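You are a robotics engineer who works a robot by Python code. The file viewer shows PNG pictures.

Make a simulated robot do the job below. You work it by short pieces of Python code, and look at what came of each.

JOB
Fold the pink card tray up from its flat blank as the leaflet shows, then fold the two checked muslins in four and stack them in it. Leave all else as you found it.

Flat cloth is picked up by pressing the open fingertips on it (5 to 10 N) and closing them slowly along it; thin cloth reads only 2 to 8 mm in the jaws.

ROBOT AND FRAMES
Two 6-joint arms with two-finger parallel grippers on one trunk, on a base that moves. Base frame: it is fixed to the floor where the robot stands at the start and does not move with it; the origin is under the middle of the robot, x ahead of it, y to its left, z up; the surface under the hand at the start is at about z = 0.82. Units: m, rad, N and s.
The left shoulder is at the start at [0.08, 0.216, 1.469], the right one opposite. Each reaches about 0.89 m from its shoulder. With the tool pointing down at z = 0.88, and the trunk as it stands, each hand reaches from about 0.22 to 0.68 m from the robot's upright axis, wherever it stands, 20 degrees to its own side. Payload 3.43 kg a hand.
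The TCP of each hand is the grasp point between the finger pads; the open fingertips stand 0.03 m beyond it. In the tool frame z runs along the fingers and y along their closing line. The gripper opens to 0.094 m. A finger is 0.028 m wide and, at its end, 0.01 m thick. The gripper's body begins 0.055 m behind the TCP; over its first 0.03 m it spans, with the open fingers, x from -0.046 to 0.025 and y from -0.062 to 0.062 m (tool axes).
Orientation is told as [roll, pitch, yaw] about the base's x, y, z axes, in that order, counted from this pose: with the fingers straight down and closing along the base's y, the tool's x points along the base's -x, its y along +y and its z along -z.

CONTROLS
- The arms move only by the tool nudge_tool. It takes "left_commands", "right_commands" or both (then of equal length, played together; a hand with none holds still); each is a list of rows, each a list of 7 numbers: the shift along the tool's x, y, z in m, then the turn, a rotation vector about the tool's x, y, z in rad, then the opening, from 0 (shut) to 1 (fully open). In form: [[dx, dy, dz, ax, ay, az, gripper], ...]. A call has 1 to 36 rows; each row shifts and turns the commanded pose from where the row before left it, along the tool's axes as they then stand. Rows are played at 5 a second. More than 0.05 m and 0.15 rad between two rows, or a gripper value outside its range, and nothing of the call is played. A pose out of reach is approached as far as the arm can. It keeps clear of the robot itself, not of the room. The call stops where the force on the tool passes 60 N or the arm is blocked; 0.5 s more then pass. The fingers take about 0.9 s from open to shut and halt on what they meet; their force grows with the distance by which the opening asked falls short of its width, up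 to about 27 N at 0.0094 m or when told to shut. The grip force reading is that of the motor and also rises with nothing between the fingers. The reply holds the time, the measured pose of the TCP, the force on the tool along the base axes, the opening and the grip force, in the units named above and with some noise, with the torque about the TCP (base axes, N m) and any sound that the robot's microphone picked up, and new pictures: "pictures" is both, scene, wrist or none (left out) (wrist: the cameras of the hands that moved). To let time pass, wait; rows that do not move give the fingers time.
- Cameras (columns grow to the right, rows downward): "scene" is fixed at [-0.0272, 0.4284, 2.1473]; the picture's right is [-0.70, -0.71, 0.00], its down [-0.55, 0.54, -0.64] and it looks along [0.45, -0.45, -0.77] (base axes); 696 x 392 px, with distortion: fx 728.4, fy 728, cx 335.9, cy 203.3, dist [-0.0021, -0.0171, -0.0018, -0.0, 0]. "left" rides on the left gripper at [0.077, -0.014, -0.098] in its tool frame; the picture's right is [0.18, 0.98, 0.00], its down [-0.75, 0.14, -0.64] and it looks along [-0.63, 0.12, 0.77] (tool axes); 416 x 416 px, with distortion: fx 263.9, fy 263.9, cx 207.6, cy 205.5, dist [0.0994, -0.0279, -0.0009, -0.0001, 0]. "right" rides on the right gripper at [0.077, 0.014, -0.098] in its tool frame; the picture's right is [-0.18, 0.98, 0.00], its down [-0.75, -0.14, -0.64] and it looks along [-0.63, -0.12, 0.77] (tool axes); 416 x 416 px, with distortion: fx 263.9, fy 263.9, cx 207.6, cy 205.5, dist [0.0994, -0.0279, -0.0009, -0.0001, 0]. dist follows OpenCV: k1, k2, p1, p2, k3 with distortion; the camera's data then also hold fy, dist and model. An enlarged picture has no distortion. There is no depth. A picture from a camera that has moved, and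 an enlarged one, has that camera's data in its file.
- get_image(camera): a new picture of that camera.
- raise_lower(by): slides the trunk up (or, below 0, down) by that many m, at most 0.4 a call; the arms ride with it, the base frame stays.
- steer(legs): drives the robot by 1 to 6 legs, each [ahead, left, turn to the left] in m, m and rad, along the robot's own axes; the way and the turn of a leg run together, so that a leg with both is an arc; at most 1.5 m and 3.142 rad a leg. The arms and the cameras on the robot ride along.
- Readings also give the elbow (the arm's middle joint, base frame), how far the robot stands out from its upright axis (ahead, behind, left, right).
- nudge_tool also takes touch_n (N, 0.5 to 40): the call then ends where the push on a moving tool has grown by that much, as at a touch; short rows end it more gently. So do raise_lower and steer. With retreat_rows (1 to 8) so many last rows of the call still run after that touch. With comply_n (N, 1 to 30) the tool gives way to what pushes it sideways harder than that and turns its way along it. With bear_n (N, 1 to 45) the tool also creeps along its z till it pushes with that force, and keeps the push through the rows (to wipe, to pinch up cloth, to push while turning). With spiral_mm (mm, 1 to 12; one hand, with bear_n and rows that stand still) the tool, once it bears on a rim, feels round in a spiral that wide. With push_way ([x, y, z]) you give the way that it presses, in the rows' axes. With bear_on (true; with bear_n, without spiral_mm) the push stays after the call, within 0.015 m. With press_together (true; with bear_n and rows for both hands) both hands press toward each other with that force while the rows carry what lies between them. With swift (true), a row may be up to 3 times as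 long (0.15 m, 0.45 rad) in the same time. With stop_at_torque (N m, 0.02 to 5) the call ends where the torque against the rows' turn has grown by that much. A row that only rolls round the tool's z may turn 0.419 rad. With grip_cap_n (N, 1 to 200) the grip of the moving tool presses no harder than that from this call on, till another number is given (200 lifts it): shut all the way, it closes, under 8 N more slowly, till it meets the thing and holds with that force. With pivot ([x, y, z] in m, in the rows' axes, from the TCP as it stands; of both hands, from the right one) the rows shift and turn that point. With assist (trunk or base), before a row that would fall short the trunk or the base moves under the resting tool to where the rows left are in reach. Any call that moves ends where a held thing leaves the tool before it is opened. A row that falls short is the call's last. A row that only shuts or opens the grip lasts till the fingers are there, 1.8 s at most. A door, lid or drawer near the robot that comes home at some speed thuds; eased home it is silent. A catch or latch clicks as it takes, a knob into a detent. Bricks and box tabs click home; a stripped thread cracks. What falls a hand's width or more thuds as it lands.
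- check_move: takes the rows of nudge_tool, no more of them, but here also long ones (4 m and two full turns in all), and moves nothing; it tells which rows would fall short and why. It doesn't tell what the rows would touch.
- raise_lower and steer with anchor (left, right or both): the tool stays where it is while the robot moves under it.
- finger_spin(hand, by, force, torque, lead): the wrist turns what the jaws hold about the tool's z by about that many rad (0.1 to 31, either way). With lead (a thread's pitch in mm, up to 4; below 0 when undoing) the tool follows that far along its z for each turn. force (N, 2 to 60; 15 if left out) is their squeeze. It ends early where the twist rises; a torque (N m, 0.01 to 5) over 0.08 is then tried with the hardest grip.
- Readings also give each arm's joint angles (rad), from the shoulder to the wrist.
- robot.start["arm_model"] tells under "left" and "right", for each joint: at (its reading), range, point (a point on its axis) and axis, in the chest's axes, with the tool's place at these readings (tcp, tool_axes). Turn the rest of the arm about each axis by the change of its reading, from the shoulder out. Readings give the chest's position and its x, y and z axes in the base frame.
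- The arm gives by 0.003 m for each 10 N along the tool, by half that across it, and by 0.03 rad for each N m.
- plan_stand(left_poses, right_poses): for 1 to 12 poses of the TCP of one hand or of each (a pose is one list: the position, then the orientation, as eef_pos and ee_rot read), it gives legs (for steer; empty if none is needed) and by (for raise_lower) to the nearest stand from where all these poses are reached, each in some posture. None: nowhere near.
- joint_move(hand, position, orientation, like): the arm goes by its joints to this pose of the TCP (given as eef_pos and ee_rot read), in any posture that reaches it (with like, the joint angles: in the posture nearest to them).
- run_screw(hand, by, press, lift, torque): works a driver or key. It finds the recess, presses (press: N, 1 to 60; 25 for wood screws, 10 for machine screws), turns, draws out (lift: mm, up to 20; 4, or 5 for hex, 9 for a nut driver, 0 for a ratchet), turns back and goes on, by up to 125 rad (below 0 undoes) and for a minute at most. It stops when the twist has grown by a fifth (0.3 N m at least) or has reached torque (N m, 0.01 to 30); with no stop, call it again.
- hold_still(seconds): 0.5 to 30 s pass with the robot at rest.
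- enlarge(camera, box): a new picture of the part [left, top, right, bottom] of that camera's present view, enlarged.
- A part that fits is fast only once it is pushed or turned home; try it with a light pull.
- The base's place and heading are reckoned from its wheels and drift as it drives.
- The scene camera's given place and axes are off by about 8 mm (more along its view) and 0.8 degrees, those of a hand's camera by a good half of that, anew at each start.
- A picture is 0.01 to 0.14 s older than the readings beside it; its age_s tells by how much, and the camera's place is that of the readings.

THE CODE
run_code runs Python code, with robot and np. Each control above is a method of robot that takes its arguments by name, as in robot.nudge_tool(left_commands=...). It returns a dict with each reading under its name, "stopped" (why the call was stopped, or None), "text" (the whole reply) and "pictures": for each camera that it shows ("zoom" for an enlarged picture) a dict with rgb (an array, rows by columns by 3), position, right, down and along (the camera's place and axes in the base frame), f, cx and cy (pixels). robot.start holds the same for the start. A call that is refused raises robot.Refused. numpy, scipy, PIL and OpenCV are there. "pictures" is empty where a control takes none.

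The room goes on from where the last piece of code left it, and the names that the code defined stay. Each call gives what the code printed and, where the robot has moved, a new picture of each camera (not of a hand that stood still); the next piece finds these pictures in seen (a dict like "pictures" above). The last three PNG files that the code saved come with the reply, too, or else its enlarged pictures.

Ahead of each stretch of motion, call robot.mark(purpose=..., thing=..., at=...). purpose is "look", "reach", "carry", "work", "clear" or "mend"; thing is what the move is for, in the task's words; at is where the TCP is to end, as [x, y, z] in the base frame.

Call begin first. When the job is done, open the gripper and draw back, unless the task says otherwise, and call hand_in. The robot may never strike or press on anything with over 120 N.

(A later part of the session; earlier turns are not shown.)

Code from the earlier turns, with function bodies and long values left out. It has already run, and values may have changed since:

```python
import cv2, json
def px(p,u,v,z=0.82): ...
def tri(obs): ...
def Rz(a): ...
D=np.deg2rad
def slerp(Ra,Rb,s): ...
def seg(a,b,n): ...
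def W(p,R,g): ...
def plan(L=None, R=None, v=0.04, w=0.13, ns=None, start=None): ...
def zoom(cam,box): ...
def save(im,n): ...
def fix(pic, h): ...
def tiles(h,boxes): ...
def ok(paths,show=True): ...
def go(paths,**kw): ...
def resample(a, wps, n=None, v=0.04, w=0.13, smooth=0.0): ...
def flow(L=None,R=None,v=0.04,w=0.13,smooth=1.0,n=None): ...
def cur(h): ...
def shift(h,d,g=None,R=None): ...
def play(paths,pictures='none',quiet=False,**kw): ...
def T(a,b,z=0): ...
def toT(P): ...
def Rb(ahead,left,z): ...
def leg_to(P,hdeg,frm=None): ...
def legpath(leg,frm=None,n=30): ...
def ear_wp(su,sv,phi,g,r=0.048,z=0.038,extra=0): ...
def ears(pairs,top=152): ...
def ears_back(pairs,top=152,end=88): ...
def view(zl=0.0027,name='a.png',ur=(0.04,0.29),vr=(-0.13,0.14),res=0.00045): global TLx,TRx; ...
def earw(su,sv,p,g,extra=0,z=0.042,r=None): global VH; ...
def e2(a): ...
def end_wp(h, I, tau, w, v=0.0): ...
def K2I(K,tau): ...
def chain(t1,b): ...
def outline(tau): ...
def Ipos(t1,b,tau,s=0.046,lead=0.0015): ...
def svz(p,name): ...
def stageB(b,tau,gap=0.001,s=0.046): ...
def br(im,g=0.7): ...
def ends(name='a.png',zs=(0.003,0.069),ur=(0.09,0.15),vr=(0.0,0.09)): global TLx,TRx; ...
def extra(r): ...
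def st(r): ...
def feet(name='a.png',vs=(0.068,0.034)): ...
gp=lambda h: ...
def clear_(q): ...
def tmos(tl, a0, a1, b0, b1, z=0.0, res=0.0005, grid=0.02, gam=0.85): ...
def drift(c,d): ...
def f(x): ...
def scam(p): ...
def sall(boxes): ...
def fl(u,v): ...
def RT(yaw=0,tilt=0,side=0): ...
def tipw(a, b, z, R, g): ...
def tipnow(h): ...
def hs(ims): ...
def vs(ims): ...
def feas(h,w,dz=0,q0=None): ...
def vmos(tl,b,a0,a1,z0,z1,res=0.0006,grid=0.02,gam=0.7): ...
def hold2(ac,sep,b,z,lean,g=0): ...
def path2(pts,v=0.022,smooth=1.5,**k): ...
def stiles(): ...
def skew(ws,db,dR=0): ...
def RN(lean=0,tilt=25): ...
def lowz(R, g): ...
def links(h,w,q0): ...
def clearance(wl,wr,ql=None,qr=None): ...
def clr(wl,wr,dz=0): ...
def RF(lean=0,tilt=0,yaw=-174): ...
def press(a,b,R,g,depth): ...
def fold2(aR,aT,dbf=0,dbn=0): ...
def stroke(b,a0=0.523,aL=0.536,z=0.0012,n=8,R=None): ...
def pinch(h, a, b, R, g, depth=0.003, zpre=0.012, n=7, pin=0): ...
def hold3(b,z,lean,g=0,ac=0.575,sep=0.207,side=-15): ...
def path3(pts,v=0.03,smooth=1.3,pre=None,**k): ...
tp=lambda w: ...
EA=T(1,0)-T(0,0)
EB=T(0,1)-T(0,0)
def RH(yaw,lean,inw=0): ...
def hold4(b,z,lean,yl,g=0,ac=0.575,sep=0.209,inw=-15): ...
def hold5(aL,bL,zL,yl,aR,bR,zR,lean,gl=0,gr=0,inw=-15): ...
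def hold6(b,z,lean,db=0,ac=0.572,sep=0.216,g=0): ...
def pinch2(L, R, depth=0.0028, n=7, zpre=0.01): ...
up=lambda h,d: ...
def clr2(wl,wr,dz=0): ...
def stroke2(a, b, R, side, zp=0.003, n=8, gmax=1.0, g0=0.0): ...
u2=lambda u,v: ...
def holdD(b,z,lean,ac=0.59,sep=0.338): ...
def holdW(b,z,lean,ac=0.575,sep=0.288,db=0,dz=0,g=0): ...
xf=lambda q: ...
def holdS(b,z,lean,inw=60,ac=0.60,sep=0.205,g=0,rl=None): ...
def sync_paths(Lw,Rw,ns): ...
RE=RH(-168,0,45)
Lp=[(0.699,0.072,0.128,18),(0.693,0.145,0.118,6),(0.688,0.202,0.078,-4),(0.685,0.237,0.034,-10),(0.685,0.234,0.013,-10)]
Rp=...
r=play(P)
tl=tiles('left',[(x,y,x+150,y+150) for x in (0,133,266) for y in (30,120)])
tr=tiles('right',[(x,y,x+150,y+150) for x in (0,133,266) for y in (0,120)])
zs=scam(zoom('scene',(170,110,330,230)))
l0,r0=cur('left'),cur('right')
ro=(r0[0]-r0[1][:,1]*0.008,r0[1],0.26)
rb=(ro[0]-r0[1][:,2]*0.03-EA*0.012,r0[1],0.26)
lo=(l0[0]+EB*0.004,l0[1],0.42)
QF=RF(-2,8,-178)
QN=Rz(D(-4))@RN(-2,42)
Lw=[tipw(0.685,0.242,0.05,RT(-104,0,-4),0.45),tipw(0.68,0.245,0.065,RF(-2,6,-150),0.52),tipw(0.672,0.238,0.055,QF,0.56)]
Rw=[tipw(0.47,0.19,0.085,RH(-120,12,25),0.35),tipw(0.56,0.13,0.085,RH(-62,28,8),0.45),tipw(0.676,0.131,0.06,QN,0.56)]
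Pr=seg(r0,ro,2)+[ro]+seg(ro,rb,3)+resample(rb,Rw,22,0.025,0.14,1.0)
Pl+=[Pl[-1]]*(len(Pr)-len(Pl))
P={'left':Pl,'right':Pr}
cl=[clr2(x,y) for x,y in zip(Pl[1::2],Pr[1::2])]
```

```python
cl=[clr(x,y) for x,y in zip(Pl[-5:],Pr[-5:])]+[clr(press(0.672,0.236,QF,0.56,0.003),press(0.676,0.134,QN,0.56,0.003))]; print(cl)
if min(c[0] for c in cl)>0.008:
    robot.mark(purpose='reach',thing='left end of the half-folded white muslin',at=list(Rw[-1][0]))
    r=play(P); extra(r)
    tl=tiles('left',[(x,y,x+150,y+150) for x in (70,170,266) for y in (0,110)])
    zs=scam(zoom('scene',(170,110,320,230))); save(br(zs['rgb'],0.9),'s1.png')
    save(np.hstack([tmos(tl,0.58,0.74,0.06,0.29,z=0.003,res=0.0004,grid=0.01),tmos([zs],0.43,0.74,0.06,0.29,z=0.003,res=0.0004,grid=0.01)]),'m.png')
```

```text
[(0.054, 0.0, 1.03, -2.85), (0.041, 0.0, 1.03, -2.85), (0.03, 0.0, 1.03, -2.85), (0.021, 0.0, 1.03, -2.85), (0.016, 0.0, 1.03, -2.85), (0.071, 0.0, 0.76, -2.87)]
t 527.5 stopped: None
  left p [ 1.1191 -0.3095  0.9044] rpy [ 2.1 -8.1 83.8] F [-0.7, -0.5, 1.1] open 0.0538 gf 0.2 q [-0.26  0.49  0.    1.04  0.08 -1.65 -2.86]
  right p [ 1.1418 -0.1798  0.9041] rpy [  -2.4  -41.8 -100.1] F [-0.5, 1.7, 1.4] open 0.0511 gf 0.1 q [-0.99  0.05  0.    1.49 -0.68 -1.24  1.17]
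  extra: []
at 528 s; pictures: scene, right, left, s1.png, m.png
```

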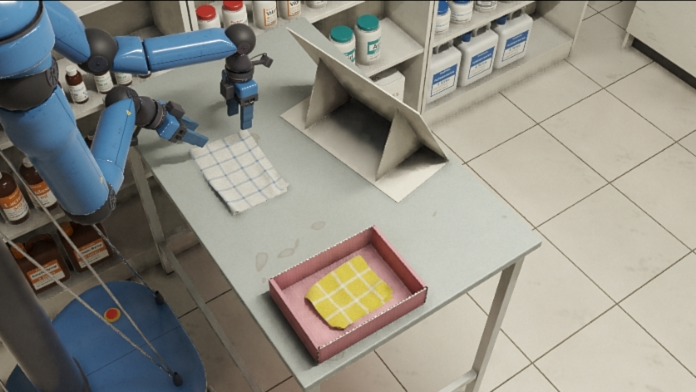

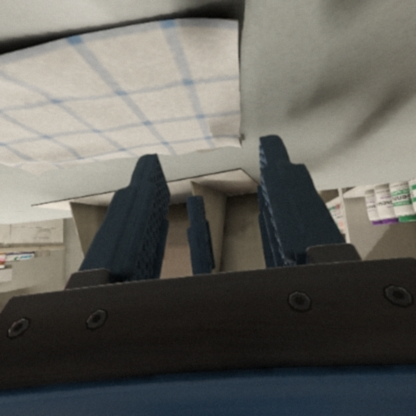

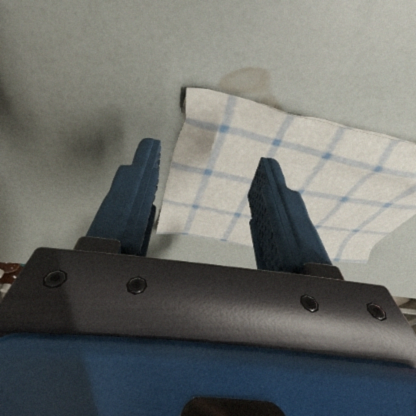

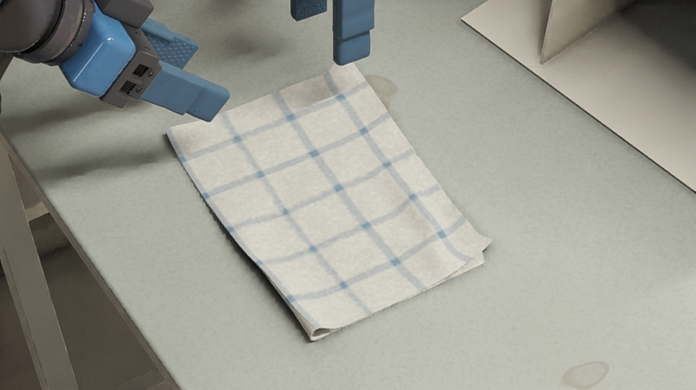

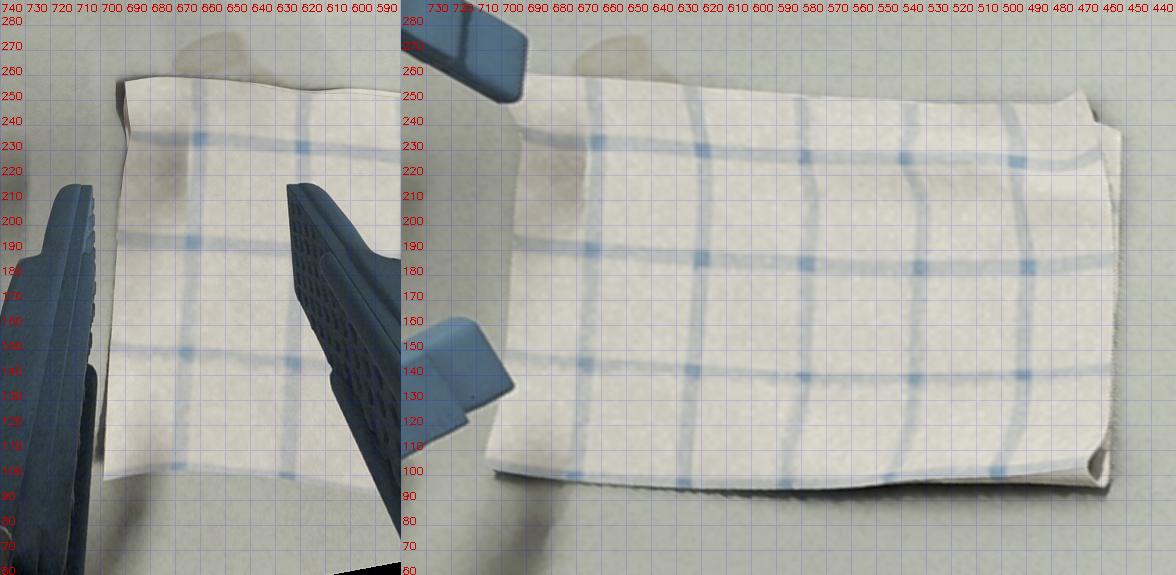

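```python
robot.mark(purpose='reach',thing='left end of the half-folded white muslin',at=list(T(0.653,0.12,0.03)))
r=go(plan(L=[tipw(0.67,0.237,0.025,QF,0.56)],R=[tipw(0.676,0.136,0.033,QN,0.56)],v=0.02),quiet=True)
r=pinch2((0.670,0.237,QF,0.56,+0.85),(0.676,0.136,QN,0.56,-0.85),depth=0.0026,n=9)
r=go(plan(L=[up('left',0.002),up('left',0.003),up('left',0.003)],R=[up('right',0.002),up('right',0.003),up('right',0.003)],ns=[2,1,3]))
zl=fix(zoom('left',(140,90,300,250)),'left'); zr=fix(zoom('right',(120,70,300,250)),'right')
save(np.hstack([cv2.resize(br(x['rgb'],0.7),None,fx=1.5,fy=1.5,interpolation=cv2.INTER_CUBIC) for x in (zl,zr)]),'l1.png')
zs=scam(zoom('scene',(180,120,290,190))); save(br(zs['rgb'],0.9),'s1.png')
```

```text
pressed [-0.2, 2.2, 9.3] [-0.2, 0.7, 2.4] [0.6712 0.2368 0.0026] [0.6767 0.1344 0.01  ]
t 531.9 stopped: None
  left p [ 1.0956 -0.3068  0.853 ] rpy [ 1.8 -7.7 84. ] F [3.3, -1.7, 11.6] open 0.0034 gf 27.1 q [-0.3   0.58  0.    0.7   0.07 -1.41 -2.82]
  right p [ 1.1201 -0.179   0.853 ] rpy [  -2.5  -42.1 -100. ] F [0.5, 1.0, 3.4] open 0.0079 gf 3.5 q [-0.95  0.04  0.    1.34 -0.72 -1.09  1.25]
  extra: []
[0.6494 0.2386 0.0029] [0.6553 0.1327 0.0104]
t 533.7 stopped: None
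  left p [ 1.0952 -0.3065  0.8533] rpy [ 1.8 -7.9 83.9] F [1.5, -2.6, 4.2] open 0.0034 gf 26.9 q [-0.3   0.58  0.    0.71  0.08 -1.42 -2.82]
  right p [ 1.1195 -0.1799  0.8547] rpy [ -2.6 -42.  -99.9] F [-1.1, 0.1, 1.8] open 0.0034 gf 24.4 q [-0.95  0.04  0.    1.35 -0.72 -1.09  1.25]
at 534 s; pictures: scene, right, left, l1.png, s1.png
```

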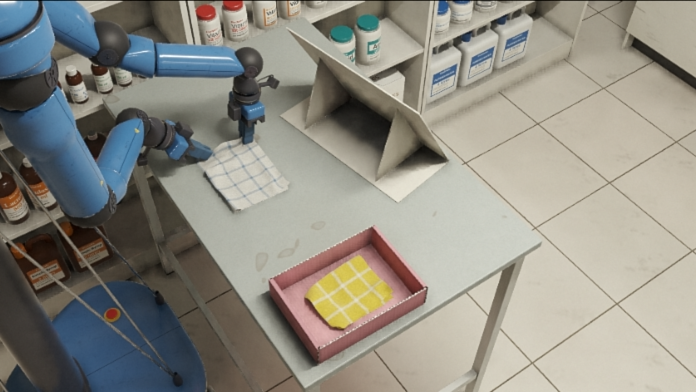

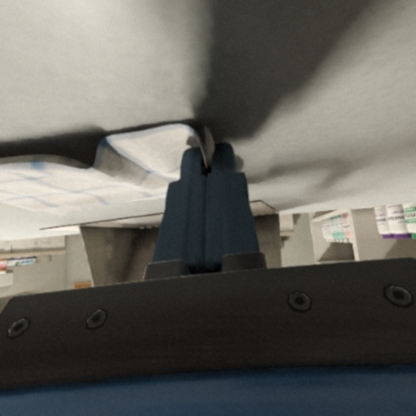

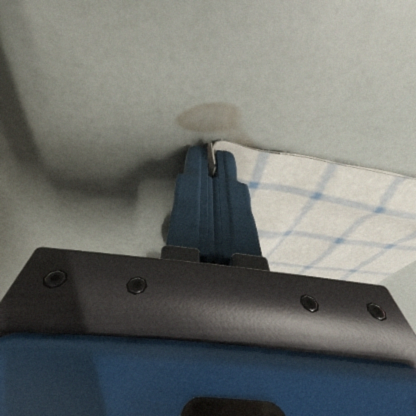

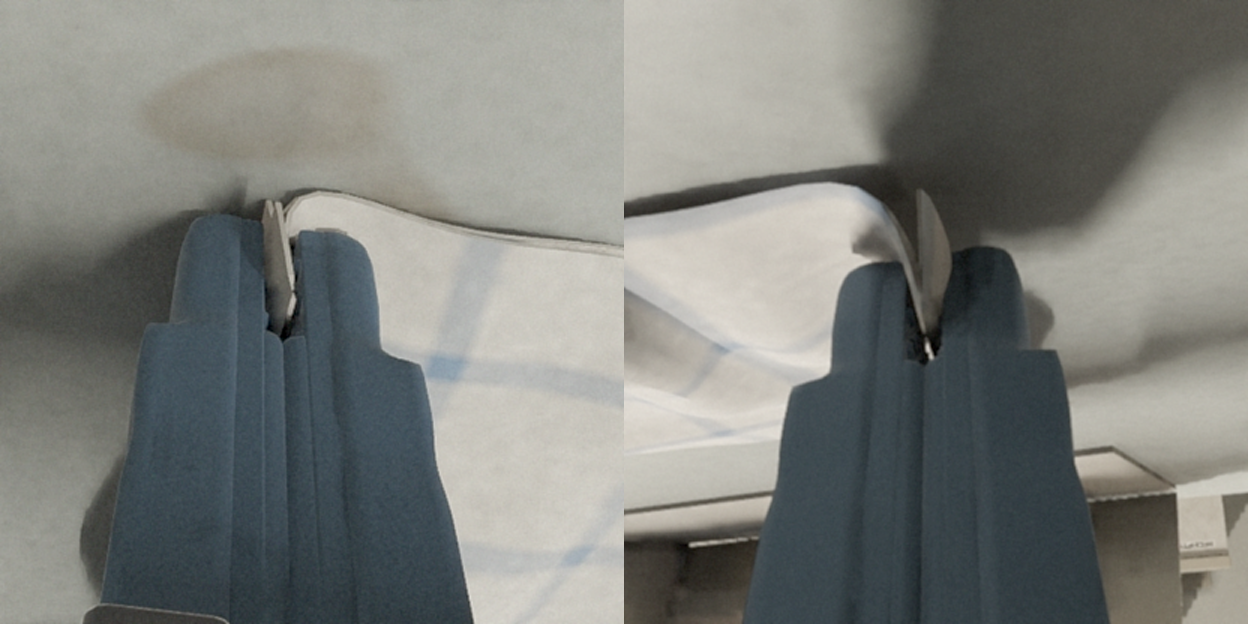

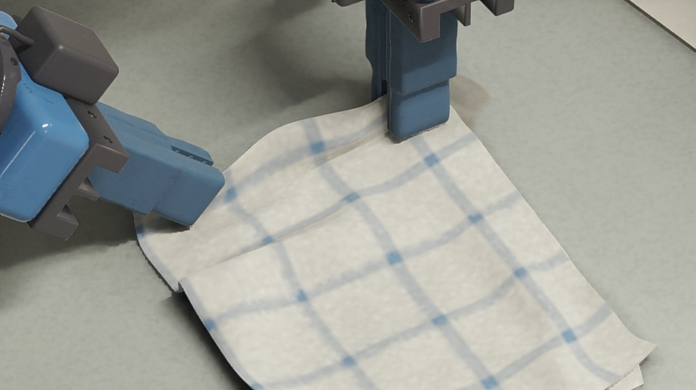

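```python
def QNf(l,t): return Rz(D(-3))@RN(l,t)
pts=[(0.647,0.012,-2,8,-2,42),(0.628,0.048,0,8,0,43),(0.59,0.07,0,4,3,43),(0.552,0.066,0,-2,6,42),(0.522,0.045,0,-7,9,41),(0.504,0.018,0,-10,11,40)]
Lw=[tipw(a,0.237-0.007*i/5,z,RF(fl,ft,-177),0) for i,(a,z,fl,ft,nl,nt) in enumerate(pts)]
Rw=[tipw(a+0.005,0.135-0.005*i/5,z+0.007,QNf(nl,nt),0) for i,(a,z,fl,ft,nl,nt) in enumerate(pts)]
print([clr(x,y) for x,y in zip(Lw,Rw)])
robot.mark(purpose='work',thing='white checked muslin, second fold',at=list(Lw[-1][0]))
r=go(plan(L=Lw[:2],R=Rw[:2],v=[0.004,0.018]))
zl=fix(zoom('left',(110,60,330,280)),'left'); zr=fix(zoom('right',(60,40,310,260)),'right')
save(np.hstack([cv2.resize(br(x['rgb'],0.7),None,fx=1.5,fy=1.5,interpolation=cv2.INTER_CUBIC) for x in (zl,zr)]),'l1.png')
```

```text
[(0.071, 0.0, 0.77, -2.8), (0.048, 0.0, 0.92, -2.74), (0.05, 0.0, 1.03, -2.66), (0.058, 0.0, 1.05, -2.57), (0.061, 0.0, 0.96, -2.49), (0.054, 0.0, 0.82, -2.42)]
t 535.4 stopped: None
  left p [ 1.0745 -0.3008  0.8971] rpy [ 0.  -8.1 85.2] F [0.3, -1.3, 0.7] open 0.0034 gf 26.6 q [-0.35  0.55  0.    0.92  0.06 -1.59 -2.74]
  right p [ 1.097  -0.176   0.8989] rpy [   0.1  -42.9 -100.9] F [-1.0, 0.4, 0.6] open 0.0034 gf 24.0 q [-0.9  -0.06  0.    1.6  -0.66 -1.14  1.12]
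at 535 s; pictures: scene, right, left, l1.png
```

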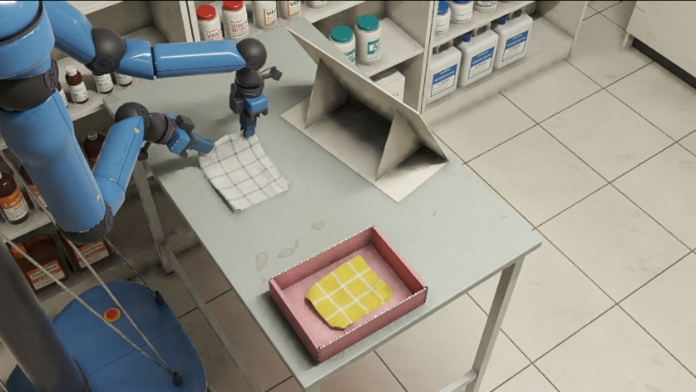

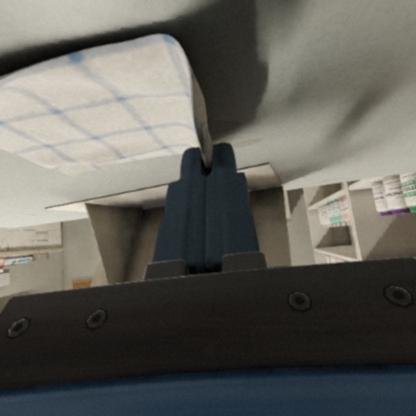

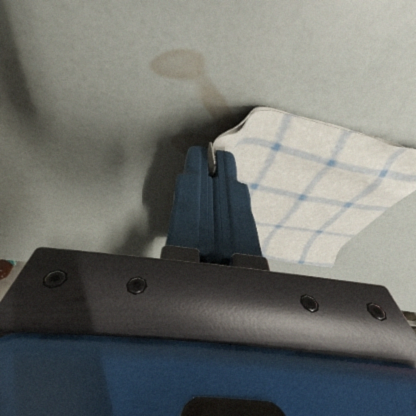

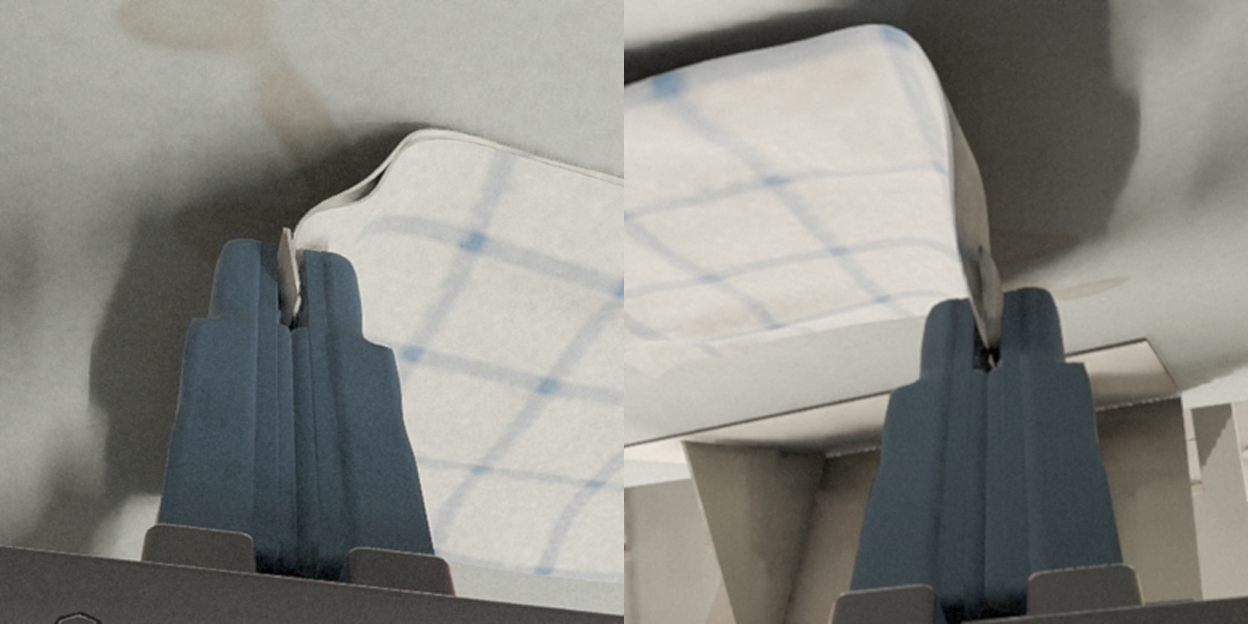

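```python
print(len(Lw),len(Rw))
for w in Lw: print('L',tp(w))
for w in Rw: print('R',tp(w))
print(tipnow('left'),tipnow('right'))
```

```text
6 6
L [ 1.0929 -0.3008  0.8324]
L [ 1.0742 -0.2968  0.8684]
L [ 1.0368 -0.2903  0.8904]
L [ 0.9993 -0.2837  0.8864]
L [ 0.9698 -0.2783  0.8654]
L [ 0.9521 -0.2744  0.8384]
R [ 1.1117 -0.2004  0.8394]
R [ 1.093  -0.1968  0.8754]
R [ 1.0555 -0.1907  0.8974]
R [ 1.018  -0.1845  0.8934]
R [ 0.9884 -0.1795  0.8724]
R [ 0.9707 -0.176   0.8454]
[0.6286 0.2353 0.047 ] [0.6331 0.1332 0.0565]
at 535 s; pictures: none, as the robot has not moved
```

```python
robot.mark(purpose='work',thing='white checked muslin (second fold)',at=[float(x) for x in Lw[-1][0]])
r=go(flow(L=Lw[2:],R=Rw[2:],v=0.022,smooth=1.0))
print(tipnow('left'),tipnow('right'))
z=zoom('scene',(190,135,320,225)); svz(z,'z1.png')
```

```text
t 537.5 stopped: None
  left p [ 0.9531 -0.268   0.8661] rpy [ 0.2 10.  85.2] F [0.1, -0.6, 0.8] open 0.0034 gf 27.0 q [-0.64  0.54  0.    0.82 -0.11 -1.23 -2.42]
  right p [ 0.9708 -0.1554  0.8696] rpy [  14.4  -39.3 -110.1] F [-0.6, 1.2, 0.6] open 0.0034 gf 23.3 q [-0.46 -0.32  0.    1.74 -0.28 -0.74  0.73]
[0.5043 0.2287 0.0162] [0.5097 0.1291 0.0267]
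at 537 s; pictures: scene, right, left, z1.png
```

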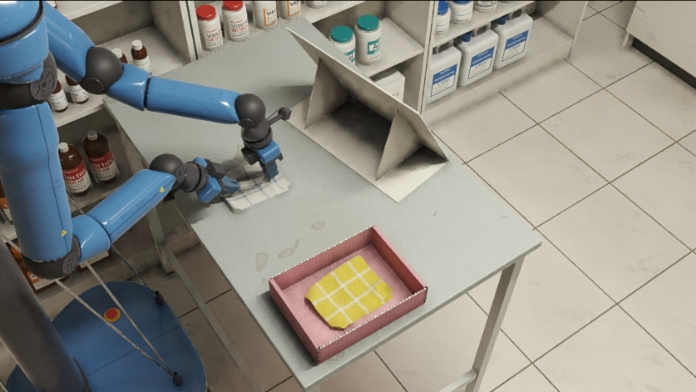

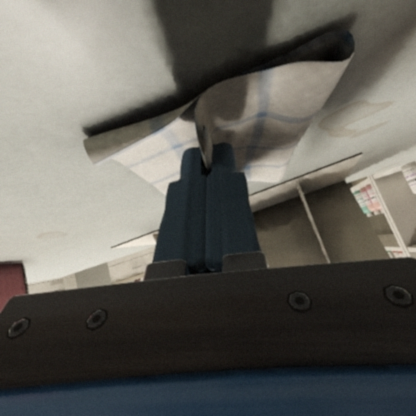

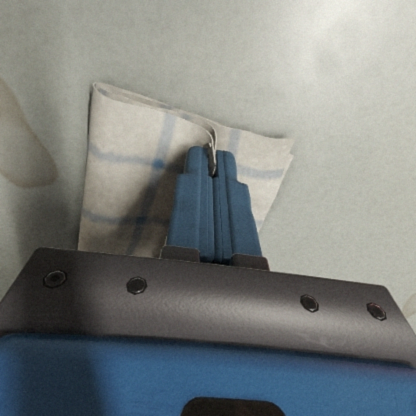

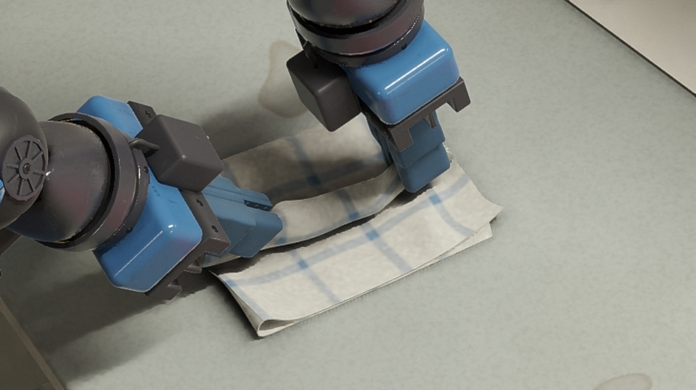

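```python
pl,Rl,_=cur('left'); pr,Rr,_=cur('right')
L1=W(pl-EA*0.016,Rl,0.45); R1=W(pr-EA*0.016,Rr,0.45)
L2=W(pl-EA*0.020+np.array([0,0,0.05]),Rl,0.45); R2=W(pr-EA*0.020+np.array([0,0,0.05]),Rr,0.45)
robot.mark(purpose='clear',thing='white checked muslin',at=[float(x) for x in L2[0]])
r=go(plan(L=[L1,L1,L2],R=[R1,R1,R2],ns=[4,1,4]))
print(tipnow('left'),tipnow('right'))
z=zoom('scene',(190,135,320,225)); svz(z,'z1.png')
```

```text
t 539.8 stopped: None
  left p [ 0.934  -0.2655  0.9162] rpy [-0.1 10.2 84.7] F [-0.6, 0.4, 0.0] open 0.0425 gf 0.2 q [-0.67  0.54  0.    0.99 -0.12 -1.39 -2.42]
  right p [ 0.951  -0.1527  0.9193] rpy [  14.5  -38.9 -110.1] F [-0.8, 2.1, 1.0] open 0.0425 gf 0.0 q [-0.37 -0.36  0.    1.94 -0.17 -0.87  0.56]
[0.4851 0.2289 0.0663] [0.4898 0.129  0.0763]
at 540 s; pictures: scene, right, left, z1.png
```

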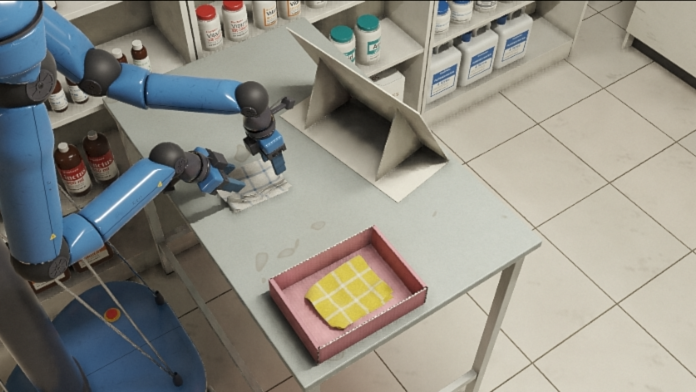

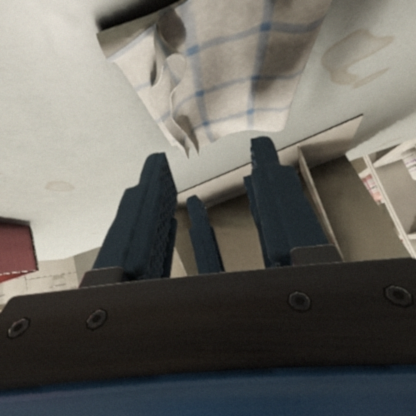

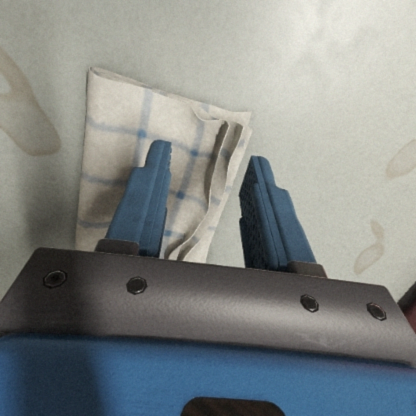

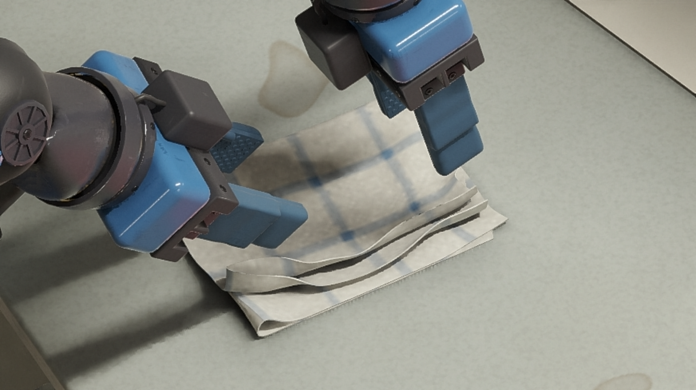

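```python
zl=zoom('left',(60,50,290,280)); svz(zl,'zl.png')
zr=zoom('right',(90,0,340,180)); svz(zr,'zr.png')
zs=zoom('scene',(210,145,300,215)); svz(zs,'zs.png')
print(zl['rgb'].shape,zr['rgb'].shape,zs['rgb'].shape)
```

```text
(416, 416, 3) (416, 416, 3) (390, 696, 3)
at 540 s; pictures: zl.png, zr.png, zs.png
```

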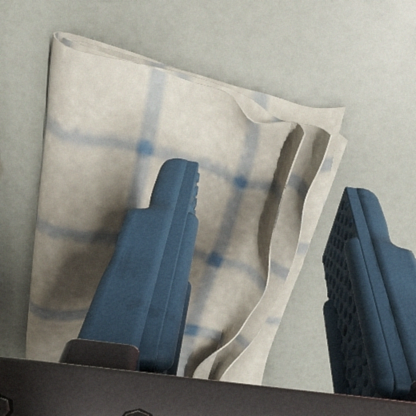

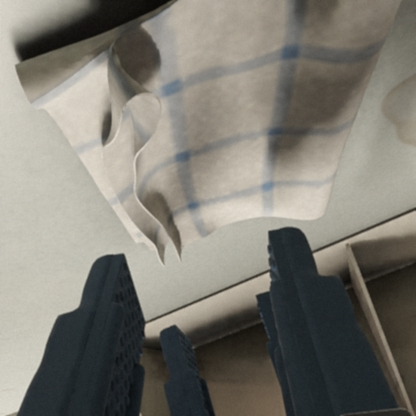

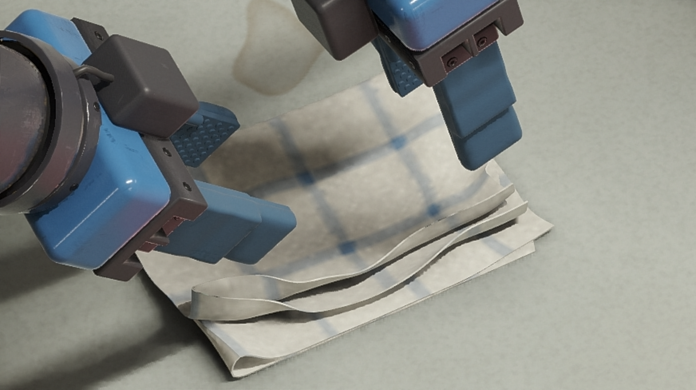

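```python
Zl=fix(zl,'left'); Zr=fix(zr,'right'); Zs=scam(zs) if 'scam' in globals() else zs
for nm,(u,v),zz in [('spine far',(57,36),0.008),('end far',(344,108),0.003),('end2',(347,140),0.001),('lip1 far',(302,125),0.02),('lip2 far',(330,135),0.018),('spine near',(27,360),0.008)]:
    print(nm,toT(px(Zl,u,v,0.8204+zz)))
for nm,(u,v),zz in [('near end',(236,376),0.0),('far end',(553,227),0.002),('lip1',(193,290),0.025),('lipmid',(340,280),0.02),('lipfar',(513,185),0.02)]:
    print(nm,toT(px(Zs,u,v,0.8204+zz)))
Rl=cur('left')[1]; Rr=cur('right')[1]
print(Rl[:,1]@EA,Rl[2],Rr[:,1]@EA,Rr[2])
```

```text
spine far [0.5666 0.2578 0.008 ]
end far [0.4568 0.2553 0.003 ]
end2 [0.4513 0.2429 0.001 ]
lip1 far [0.4743 0.2485 0.02  ]
lip2 far [0.4625 0.2468 0.018 ]
spine near [0.5794 0.1042 0.008 ]
near end [0.4652 0.102  0.    ]
far end [0.4601 0.2562 0.002 ]
lip1 [0.497 0.102 0.025]
lipmid [0.4712 0.1579 0.02  ]
lipfar [0.4764 0.2469 0.02  ]
-0.9986295347545736 [ 0.1736  0.     -0.9848] 0.9802818975087833 [-0.631   0.1908 -0.752 ]
at 540 s; pictures: none, as the robot has not moved
```

```python
QR=RT(-12,42,-4); print(QR[:,1]@EA,QR[2],QR[:,1]@EB)
QL=RF(0,8,-177)
for ln in (-2,2):
    Q=RF(ln,8,-177); print(ln,Q[2],Q[:,1]@EA)
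for QRt in (RT(-12,42,-4),RT(-6,42,-3),RT(0,42,-3),RT(0,42,-2)):
  for bl,brr in ((0.222,0.128),(0.225,0.125)):
    SL=stroke2(0.535,bl,QL,-1,zp=0.003); SR=stroke2(0.535,brr,QRt,+1,zp=0.003)
    print(bl,brr,QRt[2,1],clr2(SL[0],SR[0]),clr2(SL[4],SR[4]),clr2(SL[-1],SR[-1]))
```

```text
0.9757648823399447 [-0.6675 -0.0698 -0.7413] 0.2074052283885323
-2 [-0.1409  0.0349 -0.9894] -0.9980211966240683
2 [-0.1373 -0.0349 -0.9899] -0.9980211966240683
0.222 0.128 -0.0697564737441253 (0.077, 0.005) (0.083, 0.014) (0.089, 0.024)
0.225 0.125 -0.0697564737441253 (0.083, 0.007) (0.089, 0.016) (0.095, 0.025)
0.222 0.128 -0.052335956242943835 (0.081, 0.005) (0.085, 0.014) (0.088, 0.024)
0.225 0.125 -0.052335956242943835 (0.087, 0.007) (0.091, 0.016) (0.094, 0.025)
0.222 0.128 -0.052335956242943835 (0.085, 0.005) (0.086, 0.014) (0.087, 0.024)
0.225 0.125 -0.052335956242943835 (0.091, 0.007) (0.092, 0.016) (0.093, 0.025)
0.222 0.128 -0.03489949670250097 (0.085, 0.005) (0.086, 0.014) (0.087, 0.024)
0.225 0.125 -0.03489949670250097 (0.091, 0.007) (0.092, 0.016) (0.093, 0.025)
at 540 s; pictures: none, as the robot has not moved
```

```python
QR=RT(-8,40,-3); QL=RF(-2,8,-177)
SL=stroke2(0.535,0.222,QL,-1,zp=0.003); SR=stroke2(0.535,0.130,QR,+1,zp=0.003)
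for k in (0,4,8): print(feas('left',SL[k],0)[1],feas('right',SR[k],0)[1],clr2(SL[k],SR[k]))
upw=lambda w,d:(w[0]+np.array([0,0,d]),w[1],w[2])
PA=plan(L=[upw(SL[0],0.035),SL[0]]+SL[1:]+[upw(SL[-1],0.04)],R=[upw(SR[0],0.035),SR[0]]+SR[1:]+[upw(SR[-1],0.04)],v=[0.02,0.01]+[0.01]*8+[0.015],ns=[5,3]+[1]*8+[3])
print(len(PA['left']),ok(PA))
```

```text
0.0022300798449834524 1.5018473752544175e-11 (0.074, 0.002)
0.010739281555903226 1.6154985836726722e-12 (0.079, 0.011)
0.019803237926834288 2.992030617964471e-13 (0.083, 0.02)
CHECK: left hand would fall short: row 11, 13, 15, 16 (row 11: the arm is stretched; short by 0.007 m and 0.0 rad; another posture of the arm reaches the last pose; with assist the robot looks for a place from which the rows are in reach)
20 False
at 540 s; pictures: scene
```

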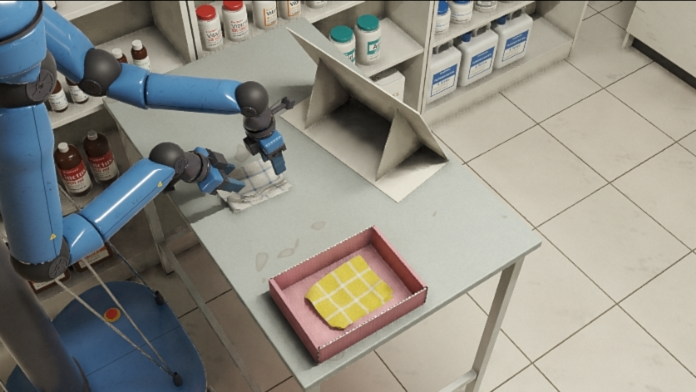

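```python
for tl in (4,0,-4):
    QL=RF(-2,tl,-177); SL=stroke2(0.535,0.222,QL,-1,zp=0.003)
    print(tl,[ (round(feas('left',SL[k],0)[1],4),clr2(SL[k],SR[k])) for k in (0,4,8)])
```

```text
4 [(np.float64(0.0), (0.067, 0.0)), (np.float64(0.0009), (0.071, 0.001)), (np.float64(0.0102), (0.076, 0.01))]
0 [(np.float64(0.0), (0.06, 0.0)), (np.float64(0.0), (0.064, 0.0)), (np.float64(0.0012), (0.068, 0.001))]
-4 [(np.float64(0.0), (0.052, 0.0)), (np.float64(0.0), (0.057, 0.0)), (np.float64(0.0), (0.061, 0.0))]
at 540 s; pictures: none, as the robot has not moved
```

```python
QL=RF(-2,-3,-177); SL=stroke2(0.535,0.222,QL,-1,zp=0.003)
PA=plan(L=[upw(SL[0],0.035),SL[0]]+SL[1:]+[upw(SL[-1],0.04)],R=[upw(SR[0],0.035),SR[0]]+SR[1:]+[upw(SR[-1],0.04)],v=[0.02,0.01]+[0.01]*8+[0.015],ns=[5,3]+[1]*8+[3])
robot.mark(purpose='work',thing='white checked muslin (smooth the lips flat)',at=[float(x) for x in SR[-1][0]])
r=go(PA)
print(tipnow('left'),tipnow('right'))
zs=zoom('scene',(210,145,300,215)); svz(zs,'zs.png')
```

```text
t 544.3 stopped: None
  left p [ 0.9393 -0.2645  0.8944] rpy [ 2.   2.8 85.2] F [0.3, -1.5, 1.7] open 0.094 gf 0.1 q [-0.62  0.6   0.    0.82 -0.   -1.36 -2.47]
  right p [ 0.9581 -0.1482  0.899 ] rpy [  -3.9  -39.7 -103.3] F [-1.8, 1.0, 1.7] open 0.0938 gf 0.1 q [-0.59 -0.29  0.    1.83 -0.55 -1.08  0.86]
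[0.489  0.2234 0.0441] [0.4889 0.123  0.0556]
at 544 s; pictures: scene, right, left, zs.png
```

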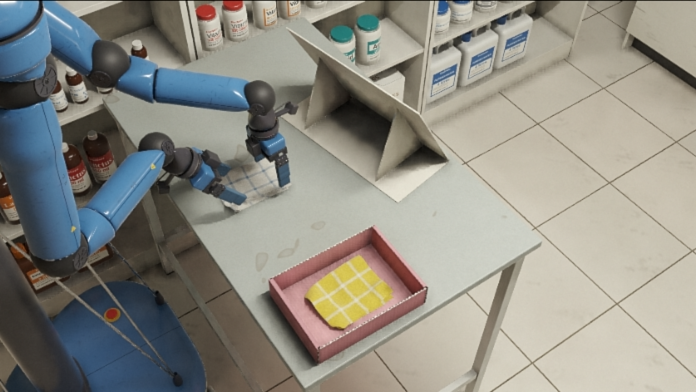

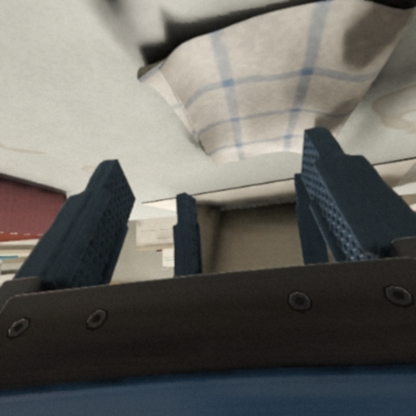

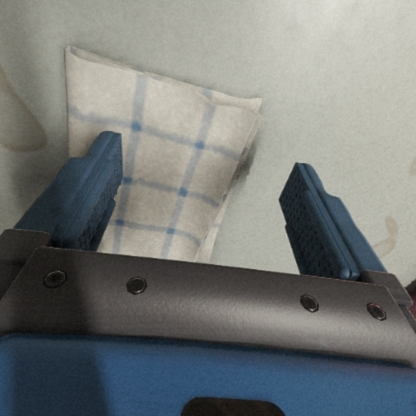

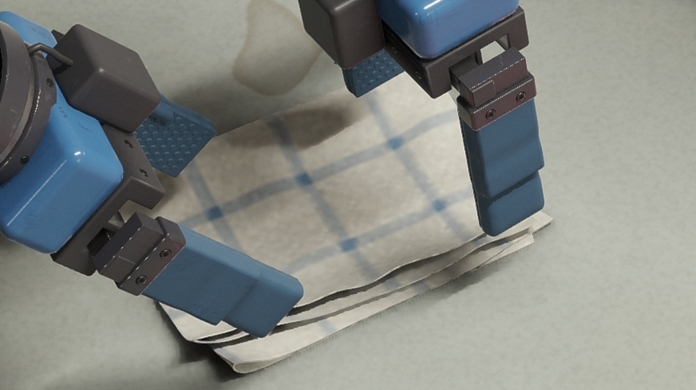

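```python
zl=zoom('left',(50,30,290,270)); svz(zl,'zl.png')
zr=zoom('right',(120,0,416,200)); svz(zr,'zr.png')
zs=zoom('scene',(215,170,280,215)); svz(zs,'zs.png')
Zl=fix(zl,'left'); Zr=fix(zr,'right'); Zs=scam(zs)
```

```text
at 544 s; pictures: zl.png, zr.png, zs.png
```

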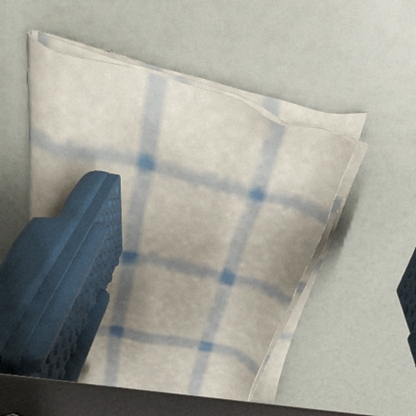

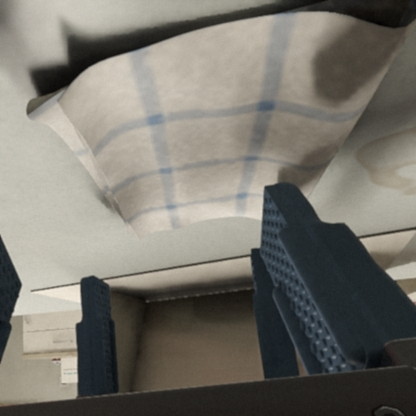

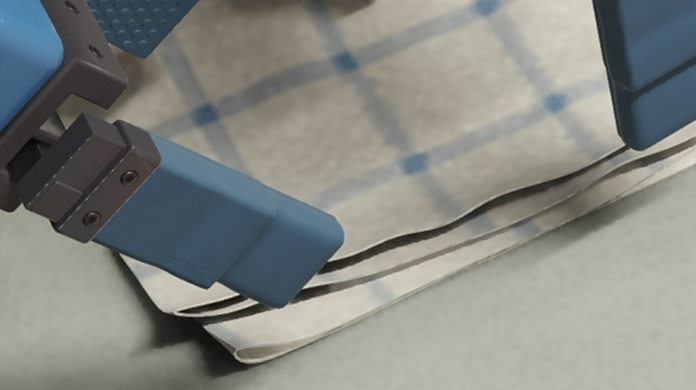

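```python
print('base near corner',tri([(Zs,238,358),(Zr,28,104)]),toT(tri([(Zs,238,358),(Zr,28,104)])[0]))
print('top near corner',tri([(Zs,175,314),(Zr,60,97)])[1],toT(tri([(Zs,175,314),(Zr,60,97)])[0]))
for (u,v) in [(28,110),(60,97),(85,68),(130,48),(180,31),(240,18),(300,10),(380,22),(410,26)]:
    print((u,v),[toT(px(Zr,u,v,0.8204+z)) for z in (0.005,0.012,0.02)])
for (u,v) in [(31,33),(366,113),(367,143),(358,140),(253,400),(278,400),(150,65),(285,123)]:
    print('L',(u,v),toT(px(Zl,u,v,0.8204+0.005)))
```

```text
base near corner (array([ 0.9268, -0.1403,  0.8309]), [np.float64(0.00017172064389330444), np.float64(0.0001717206438935078)]) [0.4607 0.1005 0.0105]
top near corner [np.float64(5.6439787977558684e-05), np.float64(5.643978797756171e-05)] [0.4771 0.0912 0.0187]
(28, 110) [array([0.4552, 0.1104, 0.005 ]), array([0.4601, 0.1017, 0.012 ]), array([0.4657, 0.0918, 0.02  ])]
(60, 97) [array([0.4696, 0.1078, 0.005 ]), array([0.4734, 0.0994, 0.012 ]), array([0.4778, 0.0897, 0.02  ])]
(85, 68) [array([0.4832, 0.0979, 0.005 ]), array([0.4861, 0.0902, 0.012 ]), array([0.4893, 0.0813, 0.02  ])]
(130, 48) [array([0.4994, 0.0948, 0.005 ]), array([0.501 , 0.0873, 0.012 ]), array([0.5029, 0.0788, 0.02  ])]
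(180, 31) [array([0.515 , 0.0937, 0.005 ]), array([0.5155, 0.0862, 0.012 ]), array([0.5161, 0.0778, 0.02  ])]
(240, 18) [array([0.5321, 0.0949, 0.005 ]), array([0.5313, 0.0874, 0.012 ]), array([0.5305, 0.0788, 0.02  ])]
(300, 10) [array([0.5485, 0.0977, 0.005 ]), array([0.5465, 0.09  , 0.012 ]), array([0.5442, 0.0812, 0.02  ])]
(380, 22) [array([0.5723, 0.11  , 0.005 ]), array([0.5685, 0.1013, 0.012 ]), array([0.5643, 0.0915, 0.02  ])]
(410, 26) [array([0.5817, 0.1147, 0.005 ]), array([0.5773, 0.1057, 0.012 ]), array([0.5723, 0.0954, 0.02  ])]
L (31, 33) [0.5722 0.2583 0.005 ]
L (366, 113) [0.4613 0.258  0.005 ]
L (367, 143) [0.4572 0.248  0.005 ]
L (358, 140) [0.4608 0.2484 0.005 ]
L (253, 400) [0.4695 0.1024 0.005 ]
L (278, 400) [0.4561 0.1047 0.005 ]
L (150, 65) [0.5358 0.2571 0.005 ]
L (285, 123) [0.4883 0.2486 0.005 ]
at 544 s; pictures: none, as the robot has not moved
```

```python
Q=RT(-90,0,3); print(Q[:,1]@EB,Q[:,0]@EA,Q[2])
Lw=[tipw(0.55,0.222,0.085,RF(-2,-4,-177),1.0),tipw(0.68,0.20,0.14,RF(0,-12,-177),1.0),tipw(0.80,0.18,0.17,RF(0,-20,-177),1.0)]
Rw=[tipw(0.492,0.118,0.072,RT(-28,32,-1),0.92),tipw(0.505,0.113,0.07,RT(-62,15,1),0.8),tipw(0.518,0.112,0.05,Q,0.68)]
PA=flow(L=Lw,R=Rw,v=0.03,w=0.13,smooth=1.0)
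print(len(PA['left']),ok(PA))
print([clr2(PA['left'][k],PA['right'][k]) for k in range(0,len(PA['left']),2)])
```

```text
0.9986295347545739 1.0 [ 0.      0.0523 -0.9986]
CHECK: left hand would fall short: row 13 (row 13: joint 6 at its end (1 is at the shoulder); short by 0.014 m and 0.017 rad; no clear posture reaches the last pose from here; it does with the base 0.071 m ahead and 0.071 to the left; it does with the tool turned by [-0.017, -0.244, 0.087] rad about the base axes; with assist the robot looks for a place from which the rows are in reach)
13 False
[(0.045, 0.0), (0.026, 0.0), (0.023, 0.0), (0.039, 0.0), (0.061, 0.0), (0.081, 0.0), (0.128, 0.01)]
at 544 s; pictures: scene
```

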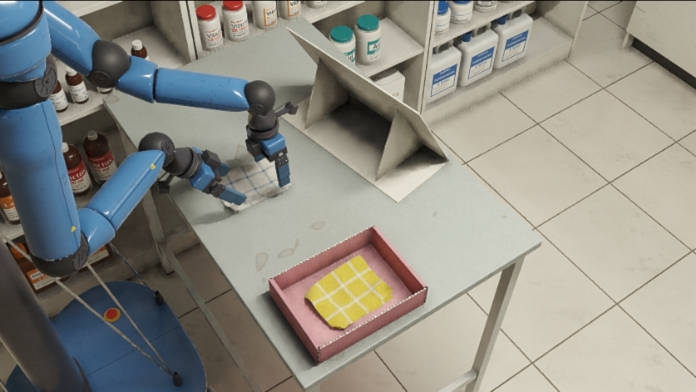

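```python
Lw=[tipw(0.56,0.228,0.075,RF(-2,-5,-177),1.0),tipw(0.68,0.22,0.115,RF(0,-17,-177),1.0),tipw(0.80,0.21,0.14,RF(0,-30,-177),1.0)]
PL=flow(L=Lw,v=0.035,w=0.13,smooth=1.0)['left']
PR=flow(R=Rw,v=0.03,w=0.13,smooth=1.0)['right']
print(len(PL),len(PR))
PR=[cur('right')]*2+PR
PL=PL+[PL[-1]]*(len(PR)-len(PL))
PA={'left':PL,'right':PR}
print(ok(PA)); print([clr2(PA['left'][k],PA['right'][k]) for k in range(0,len(PA['left']),2)])
```

```text
10 13
CHECK: left hand would fall short: row 10 (row 10: joint 6 at its end (1 is at the shoulder); short by 0.008 m and 0.017 rad; no clear posture reaches the last pose from here; it does with the base 0.1 m ahead and 0.0 to the left; it does with the tool turned by [-0.017, -0.227, 0.14] rad about the base axes; with assist the robot looks for a place from which the rows are in reach)
False
[(0.065, 0.0), (0.059, 0.0), (0.052, 0.0), (0.078, 0.0), (0.116, 0.0), (0.119, 0.006), (0.113, 0.006), (0.116, 0.006)]
at 544 s; pictures: scene
```

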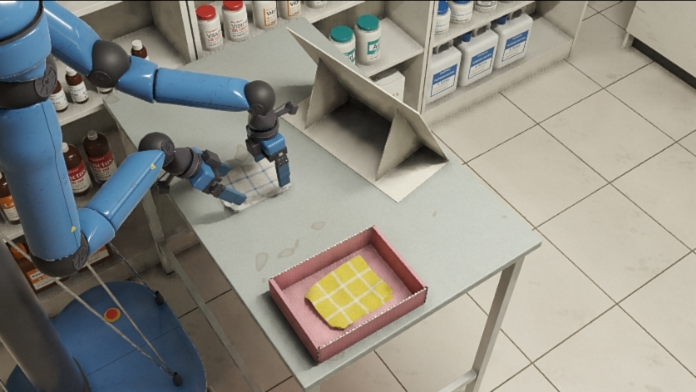

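```python
Lw=[tipw(0.56,0.228,0.075,RF(-2,-7,-177),1.0),tipw(0.68,0.225,0.11,RF(0,-22,-177),1.0),tipw(0.79,0.22,0.125,RF(0,-38,-177),1.0)]
PL=flow(L=Lw,v=0.035,w=0.13,smooth=1.0)['left']
PL=PL+[PL[-1]]*(len(PR)-len(PL))
PA={'left':PL,'right':PR}
c=[clr2(PA['left'][k],PA['right'][k]) for k in range(0,len(PA['left']),2)]; print(c)
if ok(PA) and min(x[0] for x in c)>0.035:
    robot.mark(purpose='reach',thing='white checked muslin (folded in four)',at=[float(x) for x in PR[-1][0]])
    r=play(PA)
    print(tipnow('left'),tipnow('right'))
    zr=zoom('right',(60,0,360,260)); svz(zr,'zr.png'); Zr=fix(zr,'right')
    zs=zoom('scene',(205,145,300,215)); svz(zs,'zs.png'); Zs=scam(zs)
```

```text
[(0.064, 0.0), (0.055, 0.0), (0.052, 0.0), (0.081, 0.0), (0.123, 0.0), (0.104, 0.0), (0.098, 0.0), (0.102, 0.0)]
t 547.6 stopped: None
  left p [ 1.2387 -0.2845  0.9675] rpy [ 0. 38. 85.] F [-0.8, -2.9, 0.0] open 0.094 gf 0.1 q [-0.1  -0.13  0.    1.92 -0.1  -1.13 -2.98]
  right p [ 0.9825 -0.1578  0.9014] rpy [  2.6   0.2 172. ] F [-3.1, 0.6, 0.3] open 0.0637 gf 0.1 q [-0.39  0.    0.    1.7  -0.02 -1.66  1.96]
[0.7902 0.2195 0.1235] [0.5183 0.1117 0.051 ]
at 548 s; pictures: scene, right, left, zr.png, zs.png
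```

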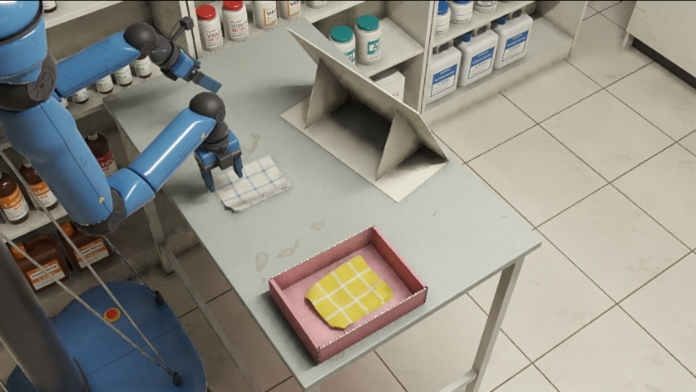

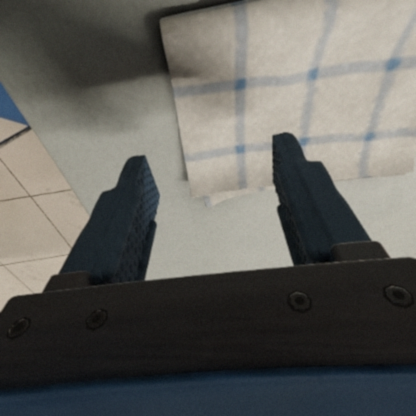

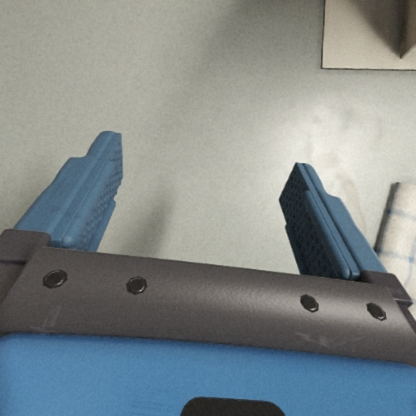

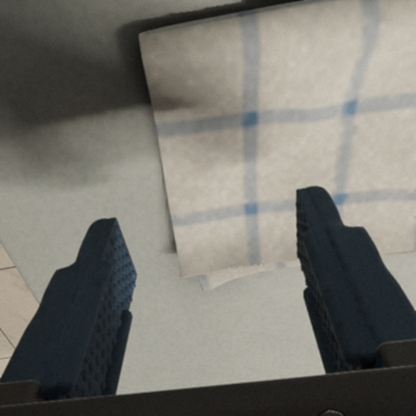

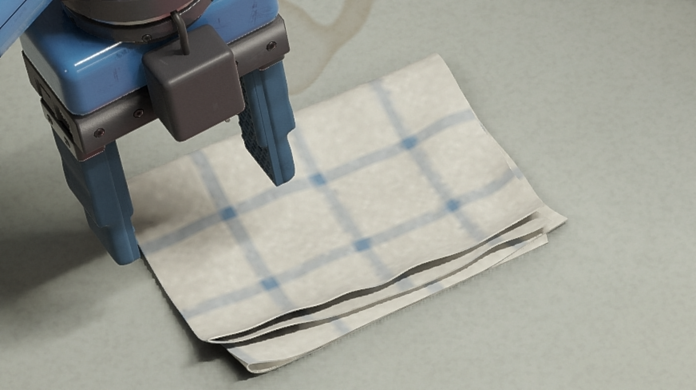

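```python
for (u,v),(us,vs) in [((181,277),(207,341)),((201,282),(248,368)),((250,119),(228,213)),((251,208),(270,284))]:
    X,e=tri([(Zr,u,v),(Zs,us,vs)]); print(toT(X),np.round(e,4))
for (u,v) in [(140,35),(149,90),(159,140),(170,210),(181,277)]:
    print([toT(px(Zr,u,v,0.8204+z)) for z in (0.006,0.012,0.018)])
```

```text
[0.4765 0.0915 0.0194] [0.0012 0.0012]
[0.4625 0.1008 0.009 ] [0.0001 0.0001]
[0.5431 0.1358 0.0094] [0.0004 0.0004]
[0.5006 0.1325 0.0056] [0.0004 0.0004]
[array([0.5786, 0.0997, 0.006 ]), array([0.5791, 0.1005, 0.012 ]), array([0.5796, 0.1012, 0.018 ])]
[array([0.5604, 0.0981, 0.006 ]), array([0.5615, 0.0989, 0.012 ]), array([0.5627, 0.0996, 0.018 ])]
[array([0.5408, 0.0971, 0.006 ]), array([0.5426, 0.0979, 0.012 ]), array([0.5445, 0.0987, 0.018 ])]
[array([0.5074, 0.0939, 0.006 ]), array([0.5105, 0.0948, 0.012 ]), array([0.5135, 0.0958, 0.018 ])]
[array([0.4659, 0.0902, 0.006 ]), array([0.4705, 0.0913, 0.012 ]), array([0.475 , 0.0923, 0.018 ])]
at 548 s; pictures: none, as the robot has not moved
```

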